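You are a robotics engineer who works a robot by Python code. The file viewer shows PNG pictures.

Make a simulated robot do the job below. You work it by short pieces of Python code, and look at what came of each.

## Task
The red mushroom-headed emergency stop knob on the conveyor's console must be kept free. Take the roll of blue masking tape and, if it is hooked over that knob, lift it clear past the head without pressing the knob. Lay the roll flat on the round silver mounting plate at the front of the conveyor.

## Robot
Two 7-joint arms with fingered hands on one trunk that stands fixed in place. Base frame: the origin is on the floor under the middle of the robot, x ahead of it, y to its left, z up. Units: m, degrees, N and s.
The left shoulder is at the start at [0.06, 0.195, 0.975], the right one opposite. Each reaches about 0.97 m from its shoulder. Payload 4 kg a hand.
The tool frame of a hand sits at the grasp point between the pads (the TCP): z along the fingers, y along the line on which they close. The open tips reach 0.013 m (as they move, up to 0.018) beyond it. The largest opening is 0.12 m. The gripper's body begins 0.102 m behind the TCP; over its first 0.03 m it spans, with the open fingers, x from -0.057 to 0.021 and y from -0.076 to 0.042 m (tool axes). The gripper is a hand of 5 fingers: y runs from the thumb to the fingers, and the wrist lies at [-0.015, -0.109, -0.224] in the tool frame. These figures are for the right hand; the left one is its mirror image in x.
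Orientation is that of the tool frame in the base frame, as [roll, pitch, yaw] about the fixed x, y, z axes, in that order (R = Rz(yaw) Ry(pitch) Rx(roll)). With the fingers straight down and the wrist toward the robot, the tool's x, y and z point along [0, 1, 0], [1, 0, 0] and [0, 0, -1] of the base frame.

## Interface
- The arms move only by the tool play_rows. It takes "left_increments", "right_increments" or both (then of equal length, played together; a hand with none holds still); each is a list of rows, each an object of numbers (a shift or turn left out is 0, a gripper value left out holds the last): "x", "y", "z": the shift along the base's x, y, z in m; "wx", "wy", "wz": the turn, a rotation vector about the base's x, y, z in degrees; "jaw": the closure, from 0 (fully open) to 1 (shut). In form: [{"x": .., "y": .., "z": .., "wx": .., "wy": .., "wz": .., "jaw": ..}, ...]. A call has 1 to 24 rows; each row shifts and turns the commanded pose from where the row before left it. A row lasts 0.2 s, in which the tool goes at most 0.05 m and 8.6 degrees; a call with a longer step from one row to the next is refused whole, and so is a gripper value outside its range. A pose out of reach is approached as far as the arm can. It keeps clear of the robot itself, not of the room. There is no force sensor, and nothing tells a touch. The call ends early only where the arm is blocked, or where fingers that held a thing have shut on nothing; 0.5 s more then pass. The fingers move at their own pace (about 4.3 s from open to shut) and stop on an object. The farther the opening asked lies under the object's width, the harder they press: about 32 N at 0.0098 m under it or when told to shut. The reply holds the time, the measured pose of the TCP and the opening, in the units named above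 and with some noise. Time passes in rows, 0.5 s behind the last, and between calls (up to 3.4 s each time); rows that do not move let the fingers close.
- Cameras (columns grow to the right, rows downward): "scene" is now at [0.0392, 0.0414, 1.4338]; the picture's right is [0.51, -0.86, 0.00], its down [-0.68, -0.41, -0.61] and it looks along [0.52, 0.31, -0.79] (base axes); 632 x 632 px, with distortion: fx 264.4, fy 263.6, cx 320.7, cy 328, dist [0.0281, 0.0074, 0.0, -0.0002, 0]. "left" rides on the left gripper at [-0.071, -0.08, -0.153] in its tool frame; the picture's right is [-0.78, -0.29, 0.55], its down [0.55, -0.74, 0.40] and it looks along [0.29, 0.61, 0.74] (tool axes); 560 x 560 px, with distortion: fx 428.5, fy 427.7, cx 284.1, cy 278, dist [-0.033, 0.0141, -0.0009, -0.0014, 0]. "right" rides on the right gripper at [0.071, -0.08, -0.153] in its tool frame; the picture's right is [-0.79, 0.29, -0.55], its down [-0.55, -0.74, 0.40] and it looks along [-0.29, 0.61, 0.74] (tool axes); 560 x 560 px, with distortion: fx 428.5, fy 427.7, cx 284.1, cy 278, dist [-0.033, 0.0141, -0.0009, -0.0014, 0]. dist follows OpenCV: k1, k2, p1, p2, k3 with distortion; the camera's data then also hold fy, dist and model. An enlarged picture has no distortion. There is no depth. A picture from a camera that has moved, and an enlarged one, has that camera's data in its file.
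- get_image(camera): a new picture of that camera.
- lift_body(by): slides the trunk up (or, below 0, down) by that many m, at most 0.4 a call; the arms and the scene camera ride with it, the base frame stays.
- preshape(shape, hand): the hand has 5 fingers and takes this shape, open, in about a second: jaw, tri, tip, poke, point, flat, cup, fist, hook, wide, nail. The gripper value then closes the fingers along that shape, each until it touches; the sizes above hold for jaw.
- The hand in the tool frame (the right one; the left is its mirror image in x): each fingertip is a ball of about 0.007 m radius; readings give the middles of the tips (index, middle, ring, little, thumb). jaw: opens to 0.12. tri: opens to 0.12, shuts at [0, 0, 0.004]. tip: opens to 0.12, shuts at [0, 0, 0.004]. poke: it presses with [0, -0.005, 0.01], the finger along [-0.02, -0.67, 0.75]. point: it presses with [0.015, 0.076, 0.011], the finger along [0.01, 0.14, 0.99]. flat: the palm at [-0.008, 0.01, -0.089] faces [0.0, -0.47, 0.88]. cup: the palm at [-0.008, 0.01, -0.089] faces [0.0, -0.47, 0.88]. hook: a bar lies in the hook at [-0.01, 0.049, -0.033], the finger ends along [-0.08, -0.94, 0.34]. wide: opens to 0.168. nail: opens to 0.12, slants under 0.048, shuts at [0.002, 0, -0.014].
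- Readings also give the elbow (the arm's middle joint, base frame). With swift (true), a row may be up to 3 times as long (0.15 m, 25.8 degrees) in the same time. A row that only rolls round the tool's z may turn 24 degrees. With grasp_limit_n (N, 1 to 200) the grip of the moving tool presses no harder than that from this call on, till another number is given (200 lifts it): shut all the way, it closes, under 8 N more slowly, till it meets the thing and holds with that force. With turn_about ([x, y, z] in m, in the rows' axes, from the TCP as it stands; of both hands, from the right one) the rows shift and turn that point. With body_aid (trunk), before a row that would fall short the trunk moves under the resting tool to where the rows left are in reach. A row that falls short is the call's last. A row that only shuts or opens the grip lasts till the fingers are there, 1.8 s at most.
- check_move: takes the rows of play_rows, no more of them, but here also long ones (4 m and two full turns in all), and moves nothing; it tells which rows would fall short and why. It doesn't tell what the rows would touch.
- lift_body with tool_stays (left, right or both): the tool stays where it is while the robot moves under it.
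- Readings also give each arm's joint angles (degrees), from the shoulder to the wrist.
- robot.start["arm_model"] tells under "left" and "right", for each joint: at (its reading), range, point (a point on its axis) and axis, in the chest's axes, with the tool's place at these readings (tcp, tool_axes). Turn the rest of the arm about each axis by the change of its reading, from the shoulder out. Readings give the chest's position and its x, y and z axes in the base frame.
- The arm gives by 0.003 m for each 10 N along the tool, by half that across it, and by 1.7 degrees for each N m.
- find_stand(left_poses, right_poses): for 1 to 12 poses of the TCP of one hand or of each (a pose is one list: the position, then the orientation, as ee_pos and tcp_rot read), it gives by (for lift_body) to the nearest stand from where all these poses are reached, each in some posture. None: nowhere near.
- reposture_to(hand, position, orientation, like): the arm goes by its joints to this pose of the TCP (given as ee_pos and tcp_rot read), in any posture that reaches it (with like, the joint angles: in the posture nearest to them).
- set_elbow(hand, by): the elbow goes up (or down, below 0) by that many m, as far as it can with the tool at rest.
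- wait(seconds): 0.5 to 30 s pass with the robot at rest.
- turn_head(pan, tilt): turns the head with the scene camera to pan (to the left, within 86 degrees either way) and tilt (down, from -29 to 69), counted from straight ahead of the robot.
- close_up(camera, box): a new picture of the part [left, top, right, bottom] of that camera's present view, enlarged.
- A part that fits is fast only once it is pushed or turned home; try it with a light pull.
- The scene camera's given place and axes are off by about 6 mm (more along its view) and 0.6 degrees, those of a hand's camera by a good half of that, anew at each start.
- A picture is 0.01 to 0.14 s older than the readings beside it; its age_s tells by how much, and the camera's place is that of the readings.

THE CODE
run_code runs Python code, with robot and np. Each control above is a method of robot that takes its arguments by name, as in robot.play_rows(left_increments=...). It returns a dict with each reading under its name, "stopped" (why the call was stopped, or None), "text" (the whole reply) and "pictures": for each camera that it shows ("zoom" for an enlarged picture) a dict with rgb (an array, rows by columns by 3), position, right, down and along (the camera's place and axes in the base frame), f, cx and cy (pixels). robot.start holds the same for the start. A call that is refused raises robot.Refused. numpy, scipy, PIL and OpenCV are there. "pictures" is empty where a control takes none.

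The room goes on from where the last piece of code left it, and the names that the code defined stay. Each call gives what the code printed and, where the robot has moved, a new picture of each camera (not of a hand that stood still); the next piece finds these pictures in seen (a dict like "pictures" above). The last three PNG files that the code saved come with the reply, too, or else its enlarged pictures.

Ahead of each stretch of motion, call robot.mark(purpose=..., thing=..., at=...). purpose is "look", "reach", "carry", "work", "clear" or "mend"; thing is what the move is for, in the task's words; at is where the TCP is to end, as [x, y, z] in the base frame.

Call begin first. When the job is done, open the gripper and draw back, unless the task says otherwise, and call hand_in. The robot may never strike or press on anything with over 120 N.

Request:
begin()

```text
The code runs in /workdir/runs/start0.
time_s: 0.0
left_ee_pos: [0.4182, 0.4653, 1.2035]
left_tcp_rot: [-179.9, 0.1, 90.1]
left_opening: 0.1196
left_shape: jaw
left_fingertips: [[-0.0064, 0.0667, 0.0057], [0.0111, 0.0669, 0.0056], [0.0279, 0.0683, 0.0004], [0.0434, 0.0695, -0.0178], [0.0002, -0.0673, 0.0031]]
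left_joint angles: [12.2, -13.9, 1.1, 82.9, -9.1, 70.6, -17.9]
left_elbow: [0.0094, 0.3056, 1.3082]
right_ee_pos: [0.6658, 0.0011, 1.1666]
right_tcp_rot: [-180.0, 0.1, 90.0]
right_opening: 0.1195
right_shape: jaw
right_fingertips: [[0.0061, 0.0667, 0.0042], [-0.011, 0.0674, 0.0048], [-0.0282, 0.0679, 0.0002], [-0.0425, 0.0691, -0.0178], [0.0, -0.0673, 0.0023]]
right_joint angles: [-33.5, 33.2, 6.3, 60.8, -42.5, 69.8, 40.7]
right_elbow: [0.2466, -0.1693, 1.278]
trunk travel left (down, up): [-0.397, 0.193]
chest position: [0.0001, 0.001, 0.9758]
chest axes: [[1.0, 0.0004, -0.0014], [-0.0004, 1.0, -0.001], [0.0014, 0.001, 1.0]]
head pan, tilt: [30.7, 52.5]
at 0 s; pictures: scene, right, left
```

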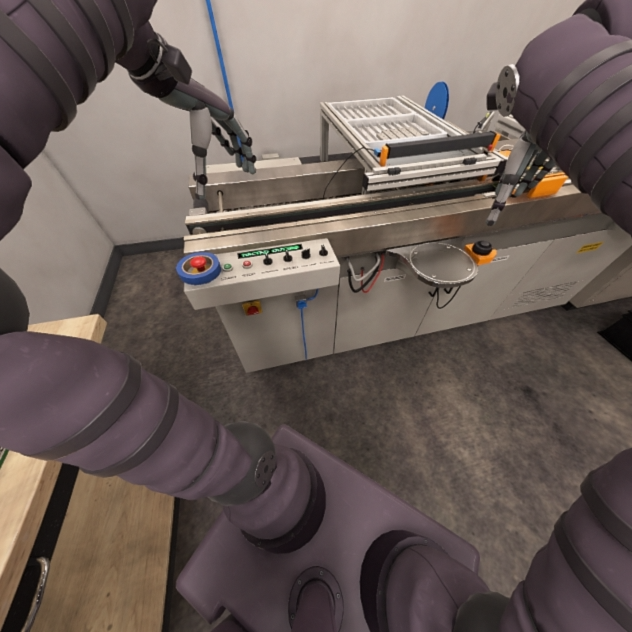

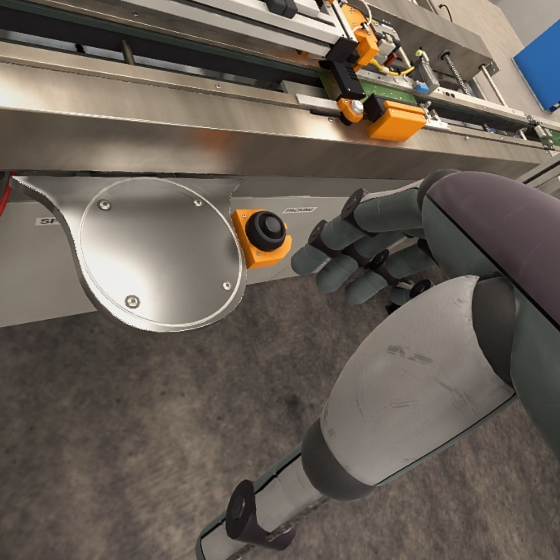

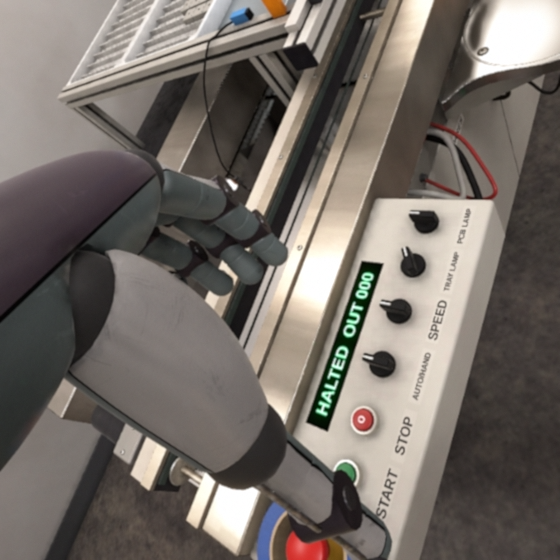

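```python
import pickle
S=robot.start
print(S.keys())
for k,p in S['pictures'].items():
    print(k,{a:(b if a!='rgb' else b.shape) for a,b in p.items()})
print(S['arm_model'])
z1=robot.close_up(camera='scene',box=[160,230,260,330])
z2=robot.close_up(camera='scene',box=[390,210,500,320])
z3=robot.close_up(camera='left',box=[220,400,380,560])
for z in (z1,z2,z3):
    print({a:(b if a!='rgb' else b.shape) for a,b in z['pictures']['zoom'].items()})
```

```text
dict_keys(['stopped', 'text', 'time_s', 'left_ee_pos', 'left_tcp_rot', 'left_opening', 'left_shape', 'left_fingertips', 'left_joint angles', 'left_elbow', 'right_ee_pos', 'right_tcp_rot', 'right_opening', 'right_shape', 'right_fingertips', 'right_joint angles', 'right_elbow', 'trunk travel left (down, up)', 'chest position', 'chest axes', 'head pan, tilt', 'pictures', 'arm_model'])
scene {'position': array([0.0392, 0.0414, 1.4338]), 'right': array([ 5.103e-01, -8.600e-01,  2.000e-04]), 'down': array([-0.6833, -0.4055, -0.6071]), 'along': array([ 0.5222,  0.3097, -0.7946]), 'f': 264.4, 'cx': 320.7, 'cy': 328.0, 'fy': 263.6, 'dist': array([ 0.0281,  0.0074,  0.    , -0.0002,  0.    ]), 'model': 'radial', 'age_s': 0.019, 'rgb': (632, 632, 3)}
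right {'position': array([0.5855, 0.0715, 1.3198]), 'right': array([ 0.2917, -0.7846,  0.5472]), 'down': array([-0.7348, -0.55  , -0.397 ]), 'along': array([ 0.6125, -0.2863, -0.7369]), 'f': 428.5, 'cx': 284.1, 'cy': 278.0, 'fy': 427.7, 'dist': array([-0.033 ,  0.0141, -0.0009, -0.0014,  0.    ]), 'model': 'radial', 'age_s': 0.014, 'rgb': (560, 560, 3)}
left {'position': array([0.3394, 0.3946, 1.3563]), 'right': array([-0.2921, -0.785 , -0.5463]), 'down': array([-0.7359,  0.5493, -0.3959]), 'along': array([ 0.6109,  0.2864, -0.7381]), 'f': 428.5, 'cx': 284.1, 'cy': 278.0, 'fy': 427.7, 'dist': array([-0.033 ,  0.0141, -0.0009, -0.0014,  0.    ]), 'model': 'radial', 'age_s': 0.017, 'rgb': (560, 560, 3)}
{'left': {'at': [12.22, -13.86, 1.11, 82.89, -9.09, 70.59, -17.93], 'range': [[-129.0, 129.0], [-84.0, 118.0], [-147.0, 147.0], [2.0, 147.0], [-164.0, 164.0], [-115.0, 115.0], [-172.0, 172.0]], 'point': [[0.0589, 0.1368, -0.1556], [0.0586, 0.1936, 0.0006], [0.0338, 0.2237, 0.0988], [0.0116, 0.3035, 0.3341], [0.102, 0.3458, 0.3994], [0.3064, 0.4774, 0.4539], [0.3486, 0.4775, 0.3981]], 'axis': [[-0.0013, 0.3419, 0.9397], [-0.2112, 0.9184, -0.3345], [0.2354, -0.2843, -0.9294], [-0.1929, 0.9236, -0.3314], [-0.9161, -0.2905, -0.2764], [-0.246, 0.9515, -0.1848], [-0.6032, -0.001, 0.7976]], 'slides': [False, False, False, False, False, False, False], 'tcp': [0.4154, 0.4627, 0.2304], 'tool_axes': [[-0.0004, 1.0, 0.001], [1.0, 0.0004, 0.0017], [0.0017, 0.001, -1.0]]}, 'right': {'at': [-33.54, 33.18, 6.25, 60.81, -42.49, 69.81, 40.74], 'range': [[-129.0, 129.0], [-84.0, 118.0], [-147.0, 147.0], [2.0, 147.0], [-164.0, 164.0], [-115.0, 115.0], [-172.0, 172.0]], 'point': [[0.0589, -0.1385, -0.1559], [0.0586, -0.1956, 0.0002], [0.1067, -0.196, 0.0943], [0.2428, -0.1705, 0.3018], [0.3338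, -0.1142, 0.3545], [0.5541, -0.0159, 0.4171], [0.5963, -0.0159, 0.3612]], 'axis': [[0.0013, 0.3439, -0.939], [-0.553, 0.7826, 0.2858], [0.4549, -0.0038, 0.8905], [-0.6257, 0.7102, 0.3227], [0.7751, 0.6128, 0.1543], [-0.5209, 0.7578, -0.3929], [0.6032, 0.0011, -0.7976]], 'slides': [False, False, False, False, False, False, False], 'tcp': [0.6631, -0.0006, 0.1936], 'tool_axes': [[-0.0005, 1.0, 0.0011], [1.0, 0.0005, 0.0018], [0.0018, 0.0011, -1.0]]}}
{'position': array([0.0392, 0.0414, 1.4338]), 'right': array([ 5.103e-01, -8.600e-01,  2.000e-04]), 'down': array([-0.6833, -0.4055, -0.6071]), 'along': array([ 0.5222,  0.3097, -0.7946]), 'f': 1675.6, 'cx': 1010.9, 'cy': 619.4, 'age_s': 0.019, 'rgb': (632, 632, 3)}
{'position': array([0.0392, 0.0414, 1.4338]), 'right': array([ 5.103e-01, -8.600e-01,  2.000e-04]), 'down': array([-0.6833, -0.4055, -0.6071]), 'along': array([ 0.5222,  0.3097, -0.7946]), 'f': 1525.5, 'cx': -392.8, 'cy': 677.5, 'age_s': 0.019, 'rgb': (632, 632, 3)}
{'position': array([0.3394, 0.3946, 1.3563]), 'right': array([-0.2921, -0.785 , -0.5463]), 'down': array([-0.7359,  0.5493, -0.3959]), 'along': array([ 0.6109,  0.2864, -0.7381]), 'f': 1460.5, 'cx': 223.7, 'cy': -418.3, 'age_s': 0.017, 'rgb': (560, 560, 3)}
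at 0 s; pictures: 002_zoom.png, 003_zoom.png, 004_zoom.png
```

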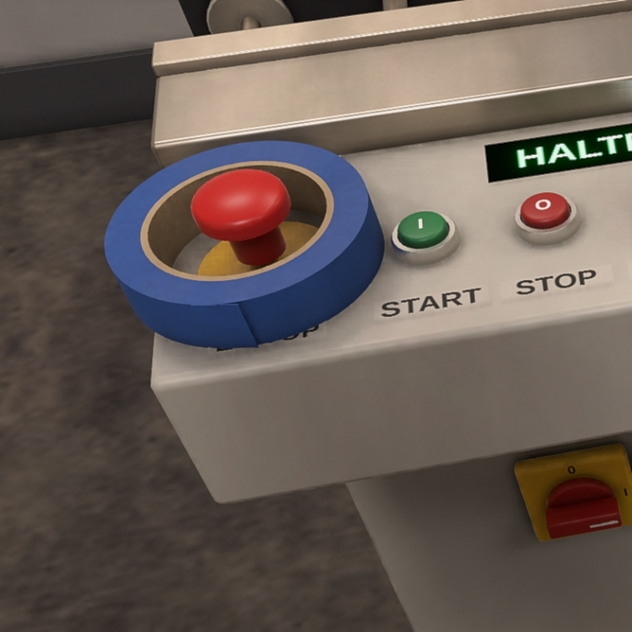

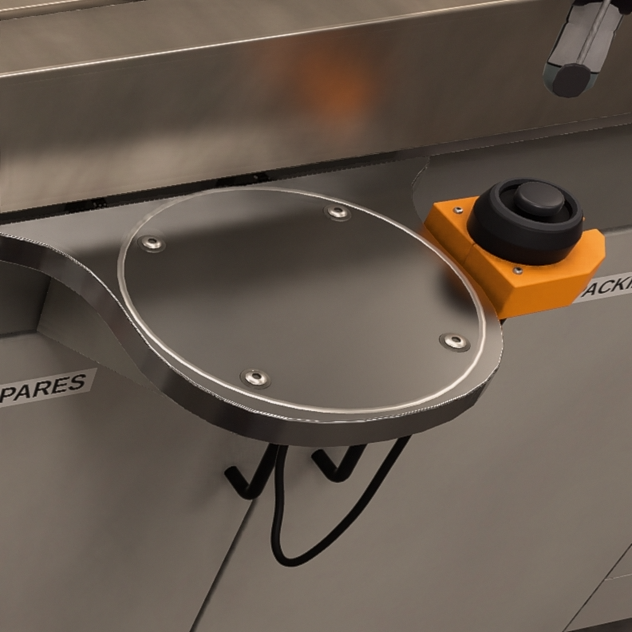

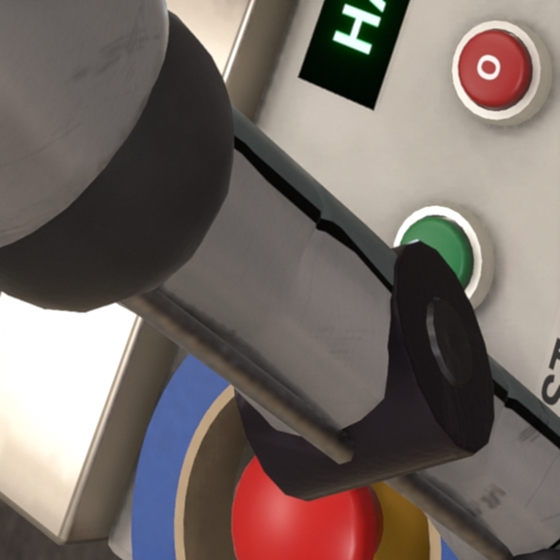

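```python
import cv2
from PIL import Image
from scipy.spatial.transform import Rotation as Rot
from scipy.optimize import least_squares
np.set_printoptions(precision=4,suppress=True)
def ray(p,u,v):
    if 'dist' in p:
        K=np.array([[p['f'],0,p['cx']],[0,p['fy'],p['cy']],[0,0,1]])
        x,y=cv2.undistortPoints(np.array([[[u,v]]],float),K,np.array(p['dist'])).ravel()
    else:
        x,y=(u-p['cx'])/p['f'],(v-p['cy'])/p['f']
    d=p['right']*x+p['down']*y+p['along']
    return np.array(p['position']),d/np.linalg.norm(d)
def proj(p,X):
    X=np.atleast_2d(X)-p['position']
    c=np.stack([X@p['right'],X@p['down'],X@p['along']],1)
    if 'dist' in p:
        K=np.array([[p['f'],0,p['cx']],[0,p['fy'],p['cy']],[0,0,1]])
        return cv2.projectPoints(c,np.zeros(3),np.zeros(3),K,np.array(p['dist']))[0].reshape(-1,2)
    return np.stack([c[:,0]/c[:,2]*p['f']+p['cx'],c[:,1]/c[:,2]*p['f']+p['cy']],1)
def tri(*rs):
    A=np.zeros((3,3));b=np.zeros(3)
    for o,d in rs:
        M=np.eye(3)-np.outer(d,d);A+=M;b+=M@o
    X=np.linalg.solve(A,b)
    return X,[round(float(np.linalg.norm(np.cross(X-o,d))),4) for o,d in rs]
def onz(r,z):
    o,d=r;return o+d*(z-o[2])/d[2]
Z1,Z2,Z3=[z['pictures']['zoom'] for z in (z1,z2,z3)]
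P0=S['pictures']
Z4=robot.close_up(camera='scene',box=[235,215,345,325])['pictures']['zoom']
Z5=robot.close_up(camera='left',box=[270,180,530,440])['pictures']['zoom']
Z6=robot.close_up(camera='right',box=[55,150,265,360])['pictures']['zoom']
```

```text
at 0 s; pictures: 005_zoom.png, 006_zoom.png, 007_zoom.png
```

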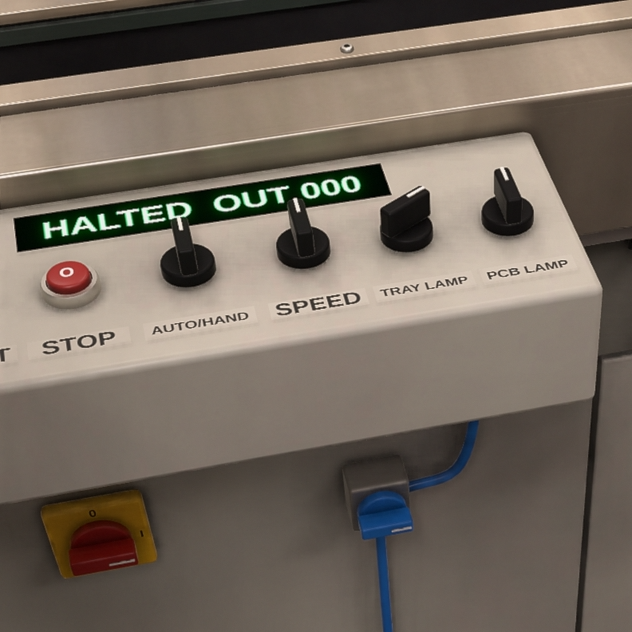

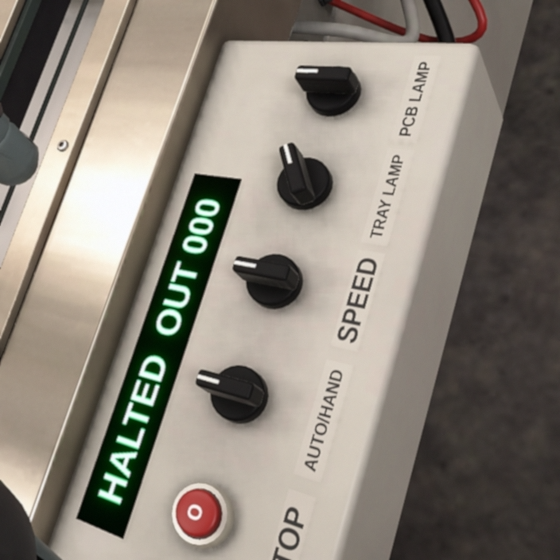

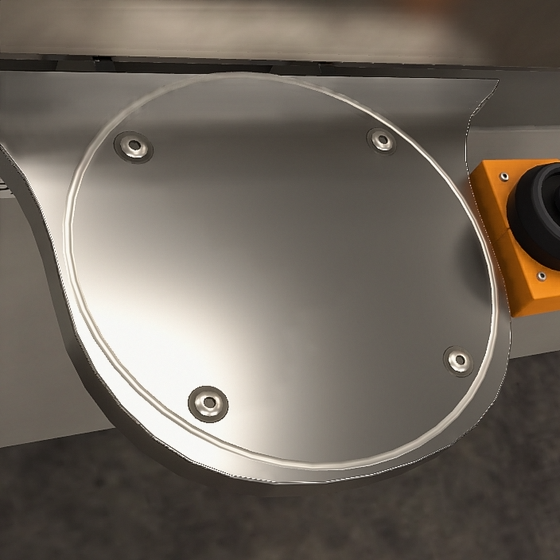

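```python
pairs={
'stopO':[(Z4,66.5,271.5),(Z5,195,512.5)],
'stopO2':[(Z1,543.5,204.5),(Z3,488,67)],
'dispTL':[(Z4,14.5,218),(Z5,77,518)],
'dispBL':[(Z4,18,251.5),(Z5,123.5,538)],
'dispTR':[(Z4,381,164),(Z5,195.5,173.5)],
'dispBR':[(Z4,391,195),(Z5,241,179)],
'railscrew':[(Z4,347,47.5),(Z5,62,145)],
'consBR':[(Z4,528,132),(Z5,224,42)],
'consFR':[(Z4,601,290),(Z5,475,44)],
's1':[(Z2,151,242),(Z6,134,145)],
's2':[(Z2,338,211),(Z6,383,140)],
's3':[(Z2,455,340),(Z6,460,359)],
's4':[(Z2,255.5,376),(Z6,210,402)],
'o1':[(Z2,458,210),(Z6,504,176.5)],
'o2':[(Z2,518,270),(Z6,541.5,275.5)],
'knob':[(Z1,241,200),(Z3,303,512)],
'railcorner':[(Z1,153,147),(Z3,64,543)],
}
T={}
for k,v in pairs.items():
    T[k],e=tri(*[ray(*a) for a in v]);print(k,T[k],e)
print(tri(ray(Z2,151,242),ray(Z6,134,145),ray(P0['left'],483,50)))
```

```text
stopO [0.4697 0.5406 0.9355] [0.0069, 0.0069]
stopO2 [0.4704 0.5411 0.9345] [0.0069, 0.0069]
dispTL [0.5009 0.6071 0.9223] [0.0069, 0.0069]
dispBL [0.4798 0.5858 0.9228] [0.0069, 0.0069]
dispTR [0.6362 0.4603 0.9306] [0.007, 0.007]
dispBR [0.6162 0.4405 0.9303] [0.0072, 0.0072]
railscrew [0.6904 0.5174 0.9554] [0.0071, 0.0071]
consBR [0.7042 0.4066 0.9307] [0.0067, 0.0067]
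consFR [0.6083 0.3074 0.9276] [0.0074, 0.0074]
s1 [0.9307 0.1543 0.8174] [0.005, 0.005]
s2 [1.0253 0.0573 0.8196] [0.0061, 0.0061]
s3 [ 0.9225 -0.0373  0.8272] [0.0067, 0.0067]
s4 [0.8285 0.0574 0.8257] [0.0061, 0.0061]
o1 [ 1.0398 -0.0098  0.8373] [0.0066, 0.0066]
o2 [ 0.9909 -0.0546  0.8408] [0.0067, 0.0067]
knob [0.3839 0.6333 0.9562] [0.0073, 0.0073]
railcorner [0.4078 0.7328 0.9303] [0.0057, 0.0057]
(array([0.9108, 0.1488, 0.8394]), [0.0098, 0.0051, 0.0051])
at 0 s; pictures: none, as the robot has not moved
```

```python
def Rm(rpy): return Rot.from_euler('xyz',rpy,degrees=True).as_matrix()
def tipsw(r,h): return np.array(r[h+'_ee_pos'])+np.array(r[h+'_fingertips'])@Rm(r[h+'_tcp_rot']).T
Z7=robot.close_up(camera='scene',box=[170,110,275,215])['pictures']['zoom']
Z8=robot.close_up(camera='scene',box=[465,130,570,235])['pictures']['zoom']
Z9=robot.close_up(camera='left',box=[400,0,560,160])['pictures']['zoom']
def draw(p,pts,name,rad=None,col=(0,255,0),sc=1):
    im=np.ascontiguousarray(p['rgb']).copy()
    if sc!=1: im=cv2.resize(im,None,fx=sc,fy=sc,interpolation=cv2.INTER_CUBIC)
    for X,uv in zip(np.atleast_2d(pts),proj(p,pts)):
        d=(X-p['position'])@p['along']
        r=1 if rad is None else int(rad/d*p['f']*sc)
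        c=tuple(int(round((a+.5)*sc-.5)) for a in uv)
        if abs(c[0])<1e5 and abs(c[1])<1e5: cv2.circle(im,c,r,col,1)
    Image.fromarray(im).save(name)
draw(Z7,tipsw(S,'left'),'a.png',0.007)
draw(Z8,tipsw(S,'right'),'b.png',0.007)
Image.fromarray(Z9['rgb']).save('c.png')
print(proj(Z7,tipsw(S,'left')),proj(Z8,tipsw(S,'right')))
```

```text
[[517.7124 338.6244]
 [478.0638 327.0844]
 [439.659  298.7553]
 [394.5597 228.7903]
 [212.8158 489.9893]] [[240.4753 341.7479]
 [292.6531 354.6485]
 [354.8533 352.7129]
 [434.8285 306.4274]
 [195.9086 521.5208]]
at 0 s; pictures: a.png, b.png, c.png
```

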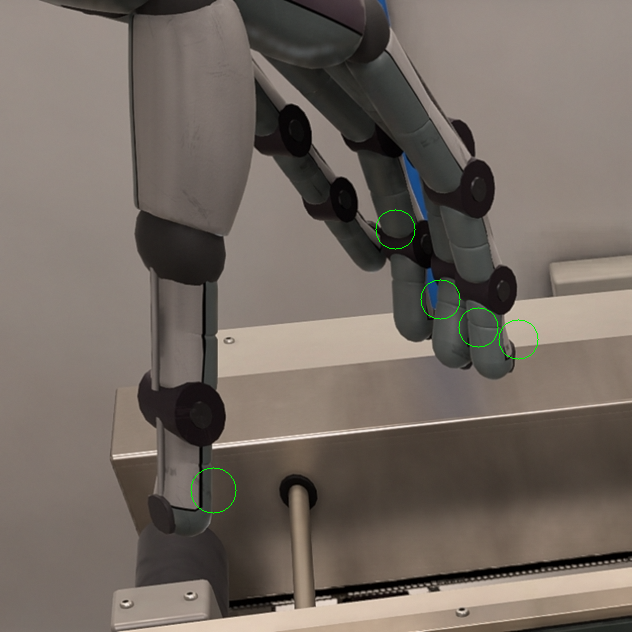

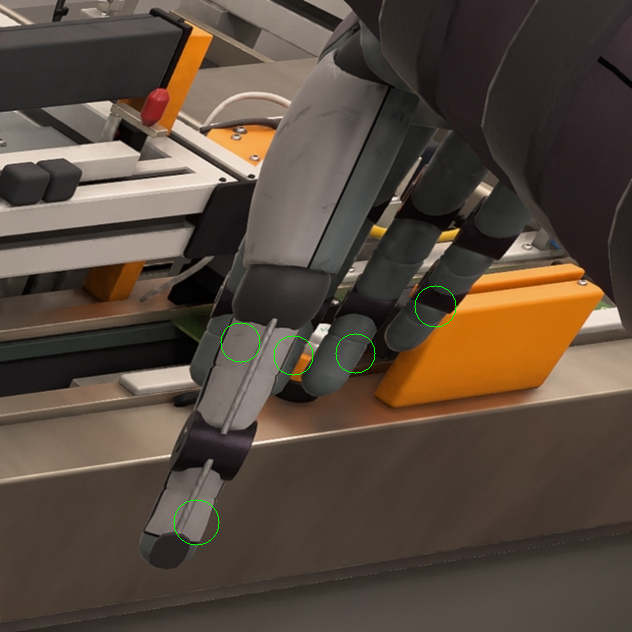

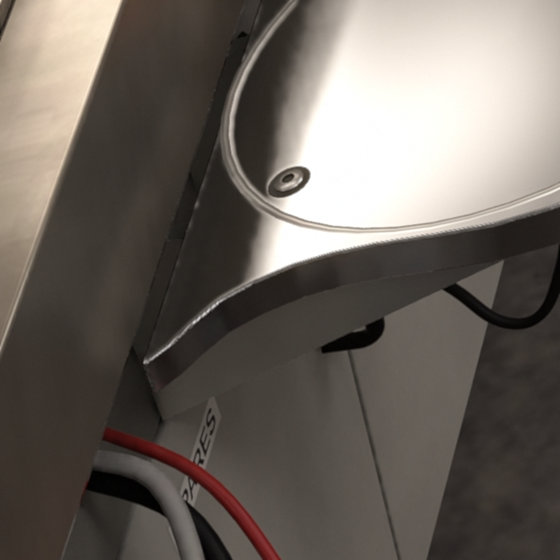

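```python
Z10=robot.close_up(camera='left',box=[150,190,310,350])['pictures']['zoom']
Z11=robot.close_up(camera='right',box=[270,190,430,350])['pictures']['zoom']
Z12=robot.close_up(camera='right',box=[0,110,160,270])['pictures']['zoom']
draw(Z10,tipsw(S,'left'),'a.png',0.007)
draw(Z11,tipsw(S,'right'),'b.png',0.007)
Image.fromarray(Z12['rgb']).save('c.png')
print(proj(Z10,tipsw(S,'left')),proj(Z11,tipsw(S,'right')))
```

```text
[[ 426.1559  248.3982]
 [ 337.2043  311.2202]
 [ 232.3167  351.0098]
 [  73.2939  355.6366]
 [ 743.4086 1273.3553]] [[  97.2425  240.3694]
 [ 182.0994  300.9958]
 [ 284.7719  347.5537]
 [ 436.2009  347.7978]
 [-222.2473 1255.6716]]
at 0 s; pictures: a.png, b.png, c.png
```

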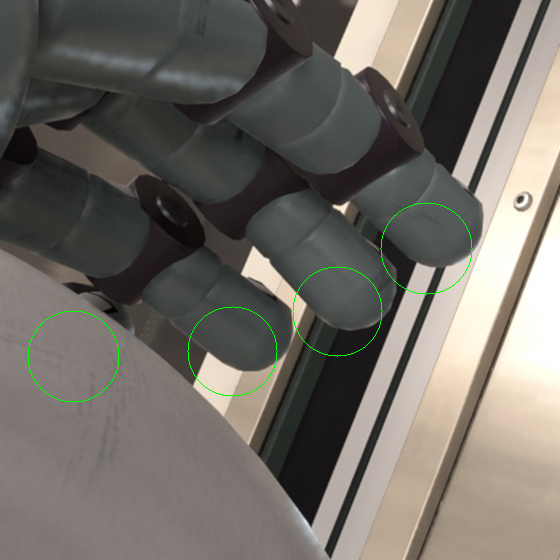

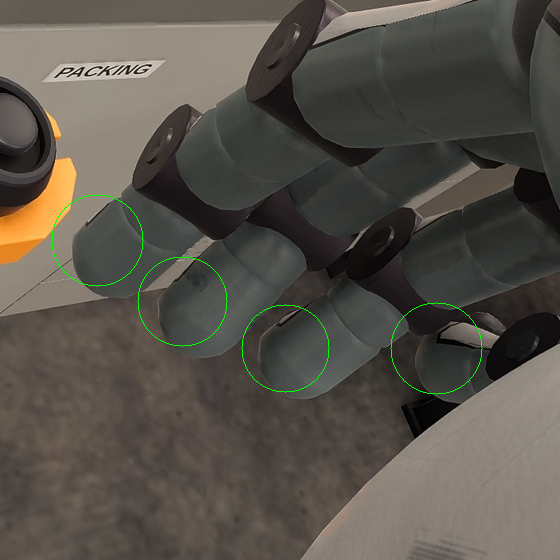

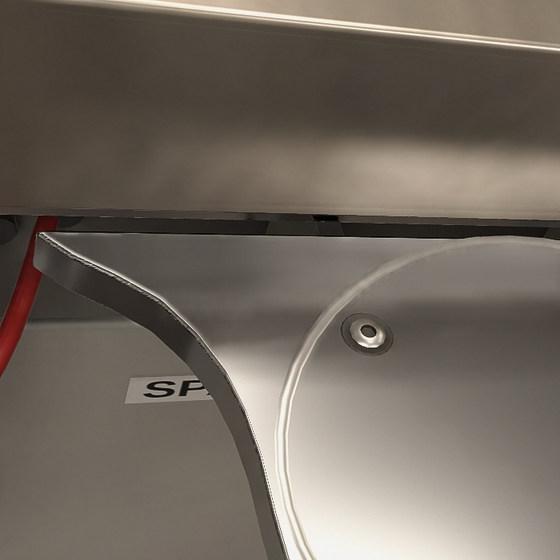

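```python
for z in (Z1,Z2,Z4,Z7,Z8,P0['scene']): z['cam']='scene'
for z in (Z3,Z5,Z9,Z10,P0['left']): z['cam']='left'
for z in (Z6,Z11,Z12,P0['right']): z['cam']='right'
def corr(p,c):
    q=dict(p);A=np.stack([p['right'],p['down'],p['along']],1)
    q['position']=p['position']+A@c[:3]
    B=A@Rot.from_rotvec(np.radians(c[3:])).as_matrix()
    q['right'],q['down'],q['along']=B.T
    return q
pairs['s1']=[(Z2,151,242),(Z6,134,145),(Z9,288.5,178),(Z12,368.5,331)]
pairs['pc']=[(Z9,144,362),(Z12,39,233)]
pairs.pop('knob',None)
nomR=np.array([[0.006,0.067,0.005],[-0.011,0.067,0.005],[-0.0277,0.068,0],[-0.043,0.069,-0.018],[0,-0.067,0.002]])
nomL=nomR*[-1,1,1]
tl=np.array(S['left_ee_pos'])+nomL@Rm(S['left_tcp_rot']).T
tr=np.array(S['right_ee_pos'])+nomR@Rm(S['right_tcp_rot']).T
known=[(Z7,tl[0],491,359,3),(Z7,tl[1],452,349,3),(Z7,tl[2],412,321,3),(Z7,tl[3],367,252,3),(Z7,tl[4],188,513,4),
(Z8,tr[0],209,368,4),(Z8,tr[2],322,379,3),(Z8,tr[3],402,333,3),(Z8,tr[4],165,547,4),
(Z10,tl[0],438,223,6),(Z10,tl[1],351,286,6),(Z10,tl[2],247,327,6),
(Z11,tr[0],117,254,6),(Z11,tr[1],203,314,6),(Z11,tr[2],302,356,6),(Z11,tr[3],460,360,6)]
level=[('dispTL','dispTR'),('dispBL','dispBR'),('s1','s2'),('s2','s3'),('s3','s4'),('s4','s1')]
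def ba():
    names=list(pairs)
    X0=np.array([tri(*[ray(*a) for a in pairs[k]])[0] for k in names])
    def res(x):
        C=dict(scene=x[:6],left=x[6:12],right=x[12:18]);X=dict(zip(names,x[18:].reshape(-1,3)))
        r=list(x[:6]/[.004,.004,.007,.4,.4,.4])+list(x[6:12]/[.0025,.0025,.004,.25,.25,.25])+list(x[12:18]/[.0025,.0025,.004,.25,.25,.25])
        for k in names:
            for p,u,v in pairs[k]:
                r+=list((proj(corr(p,C[p['cam']]),X[k])[0]-[u,v])/(1.5*max(p['f']/1500,.5)))
        for p,W,u,v,s in known:
            r+=list((proj(corr(p,C[p['cam']]),W)[0]-[u,v])/s)
        for a,b in level: r.append((X[a][2]-X[b][2])/.0005)
        return np.array(r)
    o=least_squares(res,np.r_[np.zeros(18),X0.ravel()],x_scale='jac')
    x=o.x;cov=np.linalg.inv(o.jac.T@o.jac);sd=np.sqrt(np.diag(cov))
    C=dict(scene=x[:6],left=x[6:12],right=x[12:18]);X=dict(zip(names,x[18:].reshape(-1,3)))
    print('cost',o.cost,len(o.fun)-len(x));print(C)
    for k,s in zip(names,sd[18:].reshape(-1,3)): print(k,X[k],s)
    return C,X
CAL,T=ba()
def cc(p): return corr(p,CAL[p['cam']])
print(tri(ray(cc(Z1),241,200),ray(cc(Z3),303,512)))
```

```text
cost 9.68543601168917 59
{'scene': array([ 0.0068, -0.0068, -0.0011,  0.0609,  0.2079,  0.0119]), 'left': array([-0.0018,  0.0039, -0.0001,  0.1969, -0.144 , -0.051 ]), 'right': array([-0.0031, -0.0017, -0.0008,  0.005 , -0.0244,  0.0691])}
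stopO [0.4727 0.5379 0.9419] [0.0015 0.0016 0.0024]
stopO2 [0.4734 0.5385 0.9409] [0.0015 0.0016 0.0024]
dispTL [0.5031 0.603  0.9297] [0.0018 0.002  0.0024]
dispBL [0.4824 0.5821 0.9299] [0.0016 0.0019 0.0023]
dispTR [0.6445 0.4611 0.9297] [0.0022 0.0014 0.0024]
dispBR [0.6239 0.4409 0.9299] [0.002  0.0012 0.0023]
railscrew [0.7021 0.5201 0.9521] [0.003  0.0018 0.003 ]
consBR [0.7162 0.4075 0.9269] [0.0027 0.0012 0.0028]
consFR [0.6168 0.3066 0.9261] [0.0019 0.0009 0.0023]
s1 [0.9118 0.1487 0.8443] [0.0034 0.0011 0.0031]
s2 [1.0043 0.056  0.8444] [0.004  0.0013 0.0032]
s3 [ 0.9126 -0.0361  0.8444] [0.0034 0.0014 0.0032]
s4 [0.8199 0.0562 0.8444] [0.0028 0.001  0.0031]
o1 [ 1.0234 -0.0091  0.8571] [0.0056 0.0016 0.0045]
o2 [ 0.9795 -0.0531  0.8574] [0.0047 0.0017 0.004 ]
railcorner [0.4081 0.7192 0.9455] [0.0017 0.0032 0.0029]
pc [0.8747 0.2441 0.8415] [0.0032 0.0012 0.0032]
(array([0.3859, 0.6253, 0.9679]), [0.0014, 0.0014])
at 0 s; pictures: none, as the robot has not moved
```

```python
def bluemask(im):
    im=im.astype(int);return ((im[...,2]-im[...,0])>22)&(im[...,2]>im[...,1]+15)
im=cv2.resize(Z1['rgb'][110:390,80:480],None,fx=3,fy=3,interpolation=cv2.INTER_CUBIC);Image.fromarray(im).save('a.png')
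m=bluemask(Z1['rgb']);m3=bluemask(Z3['rgb'])
Image.fromarray((np.hstack([m[:560,:560],m3])*255).astype(np.uint8)).save('b.png')
```

```text
at 0 s; pictures: a.png, b.png
```

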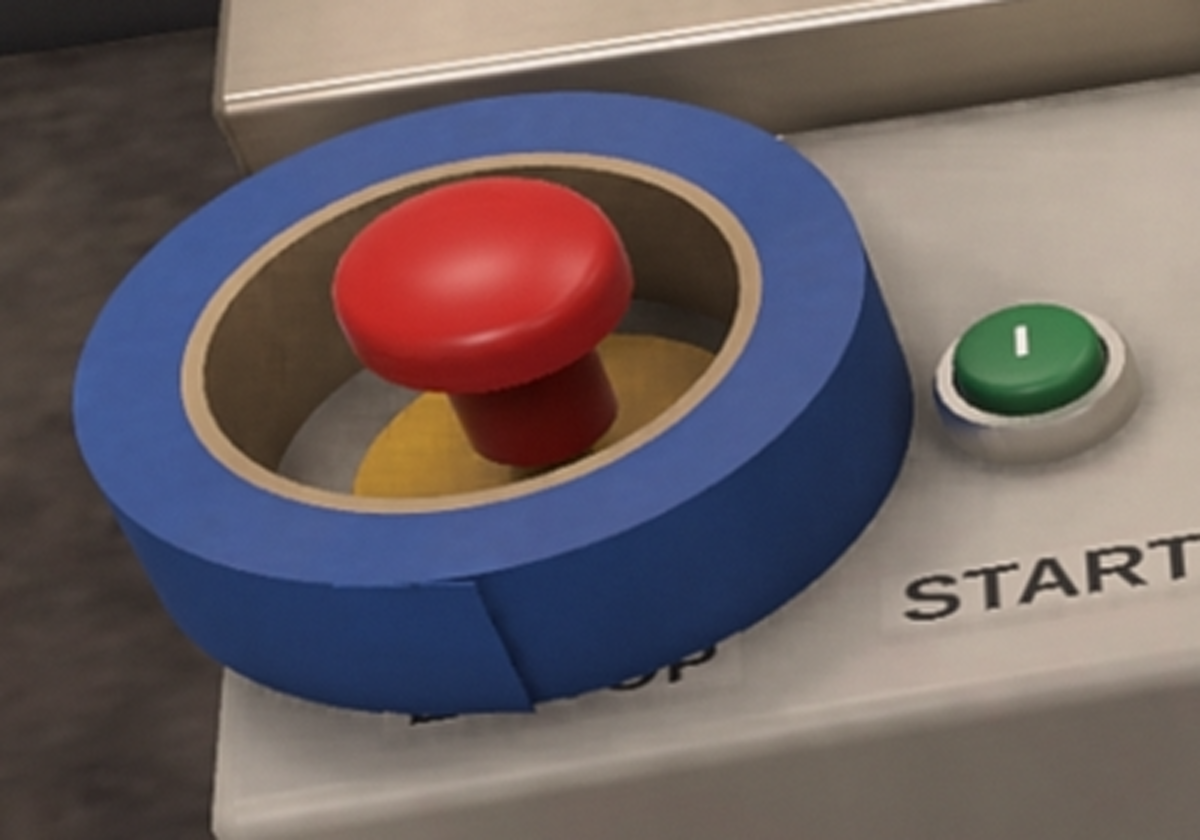

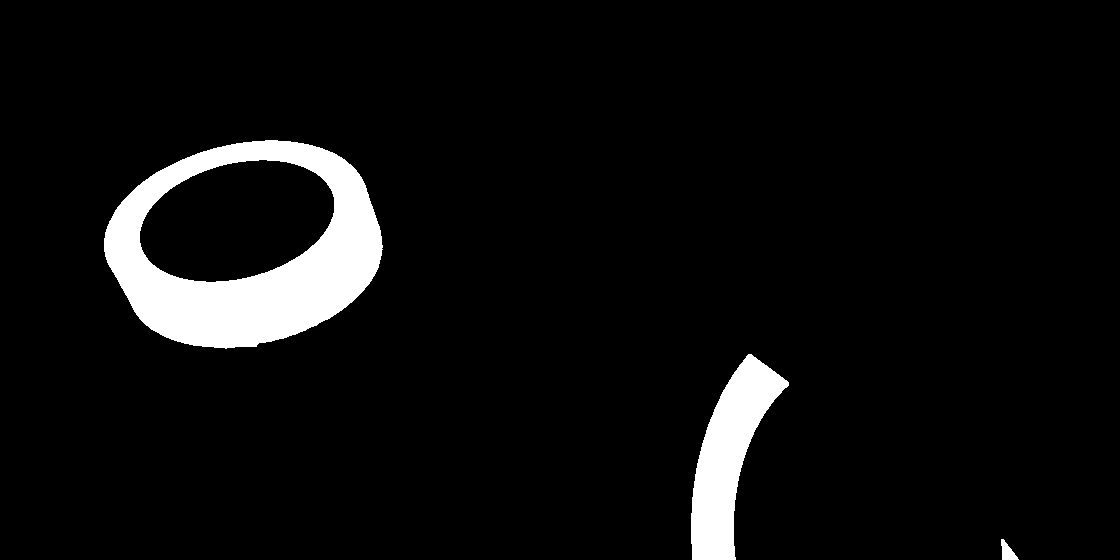

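```python
cs,h=cv2.findContours(m.astype(np.uint8),cv2.RETR_CCOMP,cv2.CHAIN_APPROX_NONE)
cs=sorted(cs,key=len)[::-1];outer=cs[0][::6,0].astype(float);inner=cs[1][::6,0].astype(float)
o3=[];i3=[]
for v in range(395,559,8):
    xs=np.where(m3[v,:300])[0];o3.append((xs[0],v));i3.append((xs[-1],v))
th=np.linspace(0,2*np.pi,240,endpoint=False)
def circ(c,r): return np.array(c)+r*np.stack([np.cos(th),np.sin(th),0*th],1)
def sd(poly,pts):
    from scipy.spatial import ConvexHull
    E=ConvexHull(poly).equations
    return (np.array(pts,float)@E[:,:2].T+E[:,2]).max(1)
def res(x):
    cx,cy,zt,zb,R,r=x;p=cc(Z1);q=cc(Z3)
    both=np.vstack([circ([cx,cy,zt],R),circ([cx,cy,zb],R)])
    return np.r_[sd(proj(p,both),outer),sd(proj(p,circ([cx,cy,zt],r)),inner),sd(proj(q,both),o3),sd(proj(q,circ([cx,cy,zt],r)),i3)]
o=least_squares(res,[.385,.63,.955,.928,.055,.04],x_scale=.001,diff_step=1e-5);print(o.x,np.std(o.fun));roll=o.x
# knob head outline
def redmask(im):
    im=im.astype(int);return (im[...,0]>im[...,1]*2.2)&(im[...,0]>im[...,2]*2.2)&(im[...,0]>50)
p=cc(Z1)
def up(u,v): return (80+(u+.5)/3-.5,110+(v+.5)/3-.5)
print('yellow',[onz(ray(p,*up(*a)),.930) for a in [(356,492),(372,445),(420,395),(640,335),(712,350)]])
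Y=np.array([onz(ray(p,*up(*a)),.930)[:2] for a in [(356,492),(372,445),(420,395),(640,335),(712,350)]])
print(least_squares(lambda x:np.linalg.norm(Y-x[:2],axis=1)-x[2],[.38,.62,.03]).x)
print('start',onz(ray(p,421,223.5),.941))
print('cons front-left corner',onz(ray(p,152,384),.927))
print('cons back edge',onz(ray(p,400,146),.928),onz(ray(p,620,114),.928))
print('rail front top edge',onz(ray(p,160,143),.9465),onz(ray(p,620,80),.9465))
print('rail back',onz(ray(p,160,78),.9465),onz(ray(p,620,17),.9465))
pts=np.vstack([circ([*roll[:2],roll[2]],roll[4]),circ([*roll[:2],roll[3]],roll[4]),circ([*roll[:2],roll[2]],roll[5])])[::3]
draw(cc(Z1),pts,'a.png');draw(cc(Z3),pts,'b.png')
```

```text
[0.3842 0.6345 0.9551 0.9307 0.0561 0.0416] 0.513837531617695
yellow [array([0.3651, 0.6517, 0.93  ]), array([0.374 , 0.6578, 0.93  ]), array([0.386 , 0.6603, 0.93  ]), array([0.4136, 0.6416, 0.93  ]), array([0.4167, 0.6294, 0.93  ])]
[0.3859 0.6296 0.0306]
start [0.4343 0.5774 0.941 ]
cons front-left corner [0.3063 0.6184 0.927 ]
cons back edge [0.483  0.6406 0.928 ] [0.5583 0.5644 0.928 ]
rail front top edge [0.4111 0.7175 0.9465] [0.5613 0.5626 0.9465]
rail back [0.4472 0.7572 0.9465] [0.6036 0.5964 0.9465]
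at 0 s; pictures: a.png, b.png
```

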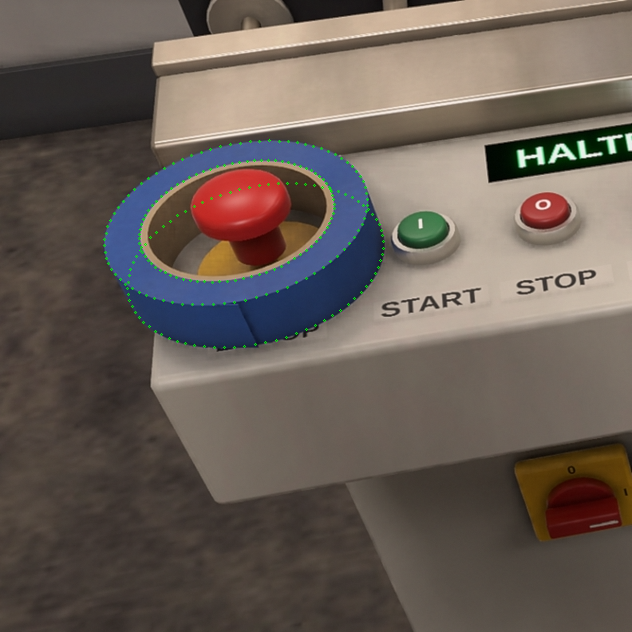

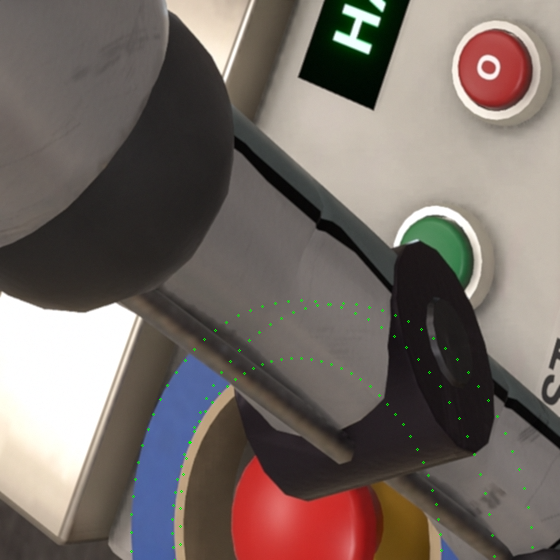

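```python
for phi in (-45,-30,-20,-10,0,20):
    try:
        r=robot.find_stand(left_poses=[[0.912,0.056,0.859,180,0,90+phi]]);print('plate',phi,r['text'])
    except Exception as e: print(e)
for phi in (-20,90,100):
    r=robot.find_stand(left_poses=[[0.384,0.634,0.947,180,0,90+phi]]);print('roll',phi,r['text'])
p0=np.array(S['left_ee_pos'])
def row(d,w=(0,0,0),**k): return dict(x=float(d[0]),y=float(d[1]),z=float(d[2]),wx=float(w[0]),wy=float(w[1]),wz=float(w[2]),**k)
for a,b in ((-20,-20),(90,-10)):
    rows=[row(np.array([.384,.634,1.02])-p0,(0,0,a)),row([0,0,-.073]),row([0,0,.08]),row([.912-.384,.056-.634,-.02],(0,0,b-a)),row([0,0,-.148])]
    print(robot.check_move(left_increments=rows)['text'])
```

```text
plate -45 by: None
plate -30 by: None
plate -20 by: None
plate -10 by: None
plate 0 by: None
plate 20 by: None
roll -20 by: 0.0
roll 90 by: 0.0
roll 100 by: 0.0
left hand would fall short: row 4, 5 (row 4: the arm is stretched; short by 0.129 m and 0.0 degrees; no clear posture reaches the last pose from here; it does with the tool turned by [-10.0, -28.0, 0.0] degrees about the base axes; with body_aid the robot looks for a place from which the rows are in reach)
left fingertips at the last pose, as now bent (base frame): [[0.972, 0.026, 0.854], [0.978, 0.042, 0.854], [0.985, 0.058, 0.859], [0.991, 0.071, 0.877], [0.848, 0.078, 0.857]]
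left hand would fall short: row 4, 5 (row 4: the arm is stretched; short by 0.102 m and 13.0 degrees; no clear posture reaches the last pose from here; it does with the tool turned by [-5.0, -30.0, 0.0] degrees about the base axes; with body_aid the robot looks for a place from which the rows are in reach)
left fingertips at the last pose, as now bent (base frame): [[0.976, 0.037, 0.854], [0.979, 0.054, 0.854], [0.983, 0.07, 0.859], [0.987, 0.085, 0.877], [0.845, 0.066, 0.857]]
at 0 s; pictures: scene
```

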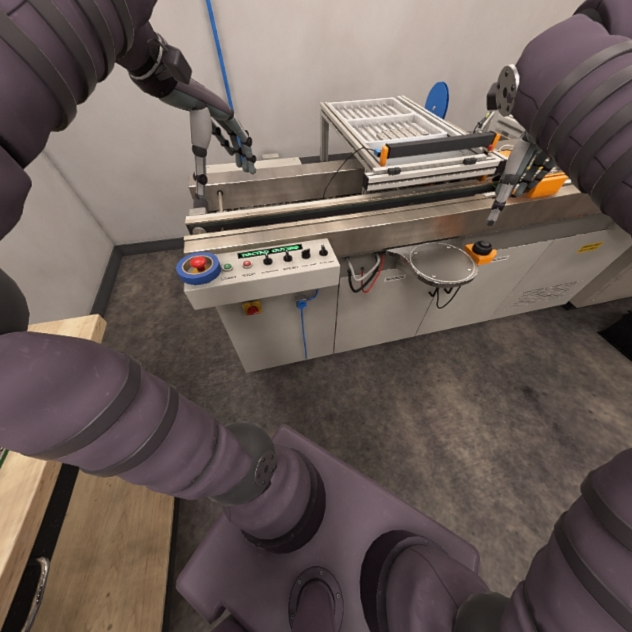

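```python
R0=np.array([[0,1,0],[1,0,0],[0,0,-1.]])
def Rg(phi,t,b=0): return Rot.from_euler('z',phi,degrees=True).as_matrix()@Rot.from_euler('y',-b,degrees=True).as_matrix()@Rot.from_euler('x',t,degrees=True).as_matrix()@R0
def rpy(R): return list(map(float,Rot.from_matrix(R).as_euler('xyz',degrees=True)))
sh=np.array([.0586,.1946,.976]);Wt=np.array([.015,-.109,-.224])
for x in (.912,.90):
  for t in (30,35,40,45,50):
    P=np.array([x,.057,.859])
    best=min(range(-90,0),key=lambda f:np.linalg.norm(P+Rg(f,t)@Wt-sh))
    R=Rg(best,t)
    print(x,t,best,round(np.linalg.norm(P+R@Wt-sh),4),robot.find_stand(left_poses=[list(map(float,P))+rpy(R)])['text'])
M=S['arm_model']['left']
def fk(q,chest=np.array([0,.001,.9758])):
    R=np.eye(3);t=np.zeros(3);pts=[]
    for i in range(7):
        a=np.array(M['axis'][i]);a/=np.linalg.norm(a);p=np.array(M['point'][i])
        pts.append(R@p+t+chest)
        Ri=Rot.from_rotvec(a*np.radians(q[i]-M['at'][i])).as_matrix()
        t=t+R@(p-Ri@p);R=R@Ri
    return R@np.array(M['tcp'])+t+chest,R@np.array(M['tool_axes']).T,np.array(pts)
for e in (2,10,15,20,25,30,40,50):
    q=list(M['at']);q[3]=e;p=fk(q)[2];print(e,np.linalg.norm(p[5]-p[1]))
```

```text
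0.912 30 -51 0.7221 by: None
0.912 35 -56 0.7091 by: None
0.912 40 -60 0.6958 by: None
0.912 45 -63 0.6828 by: 0.0
0.912 50 -65 0.6703 by: 0.0
0.9 30 -52 0.7104 by: None
0.9 35 -56 0.6973 by: None
0.9 40 -60 0.684 by: 0.0
0.9 45 -63 0.671 by: 0.0
0.9 50 -65 0.6585 by: 0.0
2 0.7103090353049714
10 0.7136874964454777
15 0.7140480142548915
20 0.7130602767042542
25 0.7107262097394662
30 0.7070503654692197
40 0.6957046424994124
50 0.6791117187072793
at 0 s; pictures: scene
```

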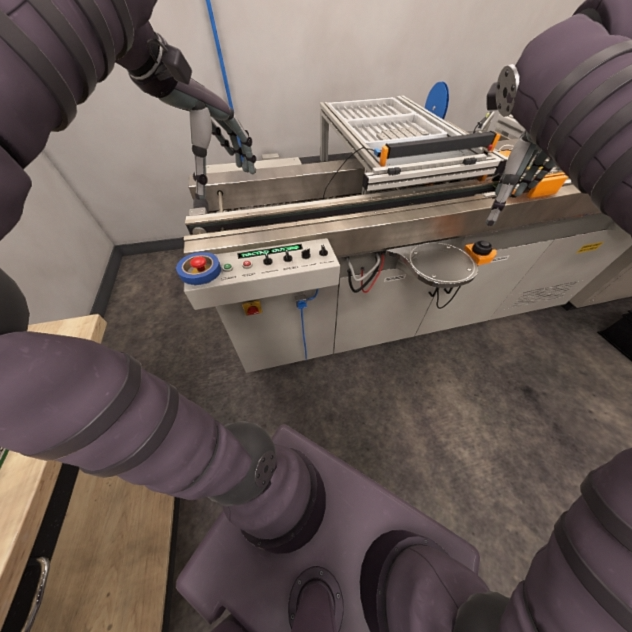

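```python
def rv(Ra,Rb): return Rot.from_matrix(Rb@Ra.T).as_rotvec(degrees=True)
def rows_from(poses): return [row(b[0]-a[0],rv(a[1],b[1])) for a,b in zip(poses,poses[1:])]
A=np.array
TILT=45
way=[(p0,Rm(S['left_tcp_rot'])),(A([.384,.632,1.01]),Rg(-10,TILT)),(A([.384,.632,.947]),Rg(-10,TILT)),(A([.384,.632,1.025]),Rg(-10,TILT)),
(A([.55,.47,1.025]),Rg(-22,TILT)),(A([.72,.29,1.02]),Rg(-44,TILT)),(A([.86,.11,.93]),Rg(-59,TILT)),(A([.908,.056,.89]),Rg(-63,TILT)),(A([.908,.056,.855]),Rg(-63,TILT)),(A([.86,.06,.92]),Rg(-63,TILT))]
print(robot.check_move(left_increments=rows_from(way))['text'])
def ik(P,R,q0):
    lo,hi=np.array(M['range']).T
    f=lambda q:np.r_[(fk(q)[0]-P)*1000,rv(fk(q)[1],R)*5,(q-q0)*.02]
    o=least_squares(f,np.clip(q0,lo+.1,hi-.1),bounds=(lo,hi));return o.x,np.abs(o.fun[:6]).max()
q=A(M['at'])
for P,R in way[1:]:
    q,e=ik(P,R,q);pt=fk(q)[2];print(P,q.round(0),round(e,2),'elbow',pt[3],'wrist',pt[5])
```

```text
every row is in reach
left fingertips at the last pose, as now bent (base frame): [[0.889, -0.001, 0.912], [0.9, 0.004, 0.924], [0.908, 0.007, 0.94], [0.906, 0.005, 0.963], [0.83, 0.119, 0.919]]
[0.384 0.632 1.01 ] [ 45. -17.   6. 126. -28.   3. -47.] 0.02 elbow [0.0143 0.2674 1.3203] wrist [0.2514 0.5055 1.1788]
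[0.384 0.632 0.947] [ 59. -11.  17. 130. -18.  -7. -56.] 0.01 elbow [0.0498 0.2819 1.3196] wrist [0.2514 0.5055 1.1158]
[0.384 0.632 1.025] [ 47. -17.   8. 122. -15.   7. -59.] 0.01 elbow [0.0142 0.2618 1.3214] wrist [0.2514 0.5055 1.1938]
[0.55  0.47  1.025] [  23.   -7.    4.  127. -108.   11.   35.] 0.11 elbow [0.0511 0.3105 1.3111] wrist [0.3941 0.3739 1.1939]
[0.72 0.29 1.02] [ 10.  16.  13. 108. -93.  15.  15.] 0.02 elbow [0.1882 0.321  1.281 ] wrist [0.5393 0.2593 1.1887]
[0.86 0.11 0.93] [  0.  48.  17.  79. -89.  16.   2.] 0.01 elbow [0.3425 0.2573 1.1788] wrist [0.6775 0.1271 1.0987]
[0.908 0.056 0.89 ] [ -0.  63.  27.  60. -81.  21. -18.] 0.01 elbow [0.3876 0.2202 1.1053] wrist [0.7272 0.0858 1.0587]
[0.908 0.056 0.855] [ -1.  65.  22.  62. -87.  17. -10.] 0.01 elbow [0.3915 0.2191 1.0952] wrist [0.7272 0.0858 1.0237]
[0.86 0.06 0.92] [  0.  51.  22.  78. -92.  17.   1.] 0.01 elbow [0.355  0.2477 1.1631] wrist [0.6792 0.0898 1.0887]
at 0 s; pictures: scene
```

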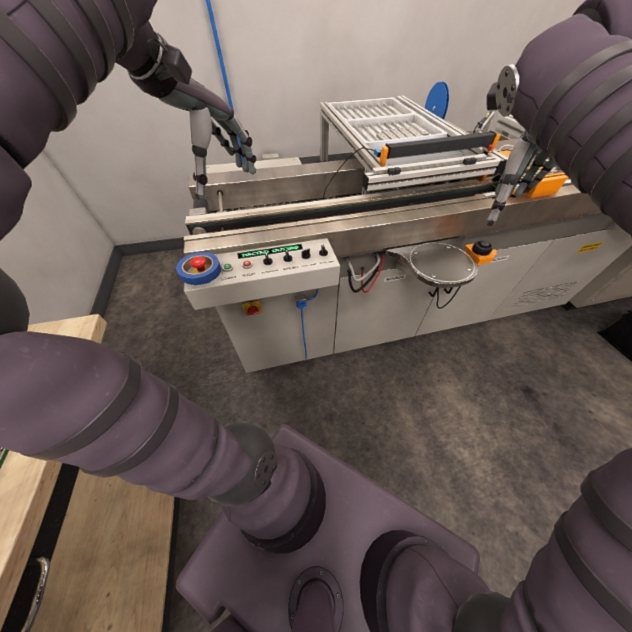

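```python
from scipy.spatial.transform import Slerp
def ease(n): 
    s=np.linspace(0,1,n+1);return s*s*(3-2*s)
PHI=-18
hover=A([.3835,.632,.995])
robot.mark(purpose='reach',thing='roll of blue masking tape',at=[.3835,.632,.947])
r=robot.preshape(shape='wide',hand='left');print(r['left_opening'],r['left_fingertips'],r['left_ee_pos'],r['left_tcp_rot'])
Ra=R0.copy();Rb=Rg(PHI,TILT);sl=Slerp([0,1],Rot.from_matrix([Ra,Rb]))
ctrl=A([.388,.61,1.11])
poses=[((1-s)**2*p0+2*s*(1-s)*ctrl+s*s*hover,sl(s).as_matrix()) for s in ease(14)]
rows=rows_from(poses)
for x in rows: x['jaw']=0.18
r=robot.play_rows(left_increments=rows);print(r['text']);cmd=poses[-1]
print(rpy(Rb));print(tipsw(r,'left'))
```

```text
0.1669 [[-0.0058, 0.0904, -0.0116], [0.0117, 0.0911, -0.0122], [0.0275, 0.0895, -0.0154], [0.0451, 0.0873, -0.0319], [-0.0001, -0.0893, -0.0143]] [0.4185, 0.4652, 1.2011] [-179.9, 0.1, 90.1]
time_s: 5.1
left_ee_pos: [0.3827, 0.6317, 0.9964]
left_tcp_rot: [179.6, -44.6, 72.4]
left_opening: 0.1388
left_shape: wide
left_fingertips: [[-0.007, 0.0757, -0.0002], [0.011, 0.0757, -0.0002], [0.0279, 0.0776, -0.0046], [0.0438, 0.077, -0.0233], [-0.0015, -0.0763, -0.0033]]
left_joint angles: [14.6, -19.5, -21.9, 124.6, -18.4, 8.0, -67.0]
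left_elbow: [-0.0268, 0.3055, 1.298]
right_ee_pos: [0.6657, 0.0009, 1.1668]
right_tcp_rot: [-180.0, 0.1, 89.9]
right_opening: 0.1195
right_shape: jaw
right_fingertips: [[0.0061, 0.0667, 0.0042], [-0.011, 0.0674, 0.0048], [-0.0282, 0.0679, 0.0002], [-0.0425, 0.0691, -0.0178], [0.0, -0.0673, 0.0023]]
right_joint angles: [-33.5, 33.3, 6.3, 60.6, -42.5, 70.0, 40.6]
right_elbow: [0.2466, -0.1693, 1.278]
left joints allow a turn about the tool's z of: [180.0, -270.0]
trunk travel left (down, up): [-0.397, 0.193]
chest position: [-0.0001, 0.0011, 0.9758]
chest axes: [[1.0, 0.0, -0.0012], [0.0, 1.0, -0.0011], [0.0012, 0.0011, 1.0]]
head pan, tilt: [30.7, 52.5]
[180.0, -45.00000000000001, 71.99999999999999]
[[0.4532 0.6036 0.992 ]
 [0.4571 0.6158 1.0046]
 [0.4616 0.6237 1.0197]
 [0.4603 0.6222 1.0441]
 [0.309  0.6519 0.9973]]
at 5 s; pictures: scene, left
```

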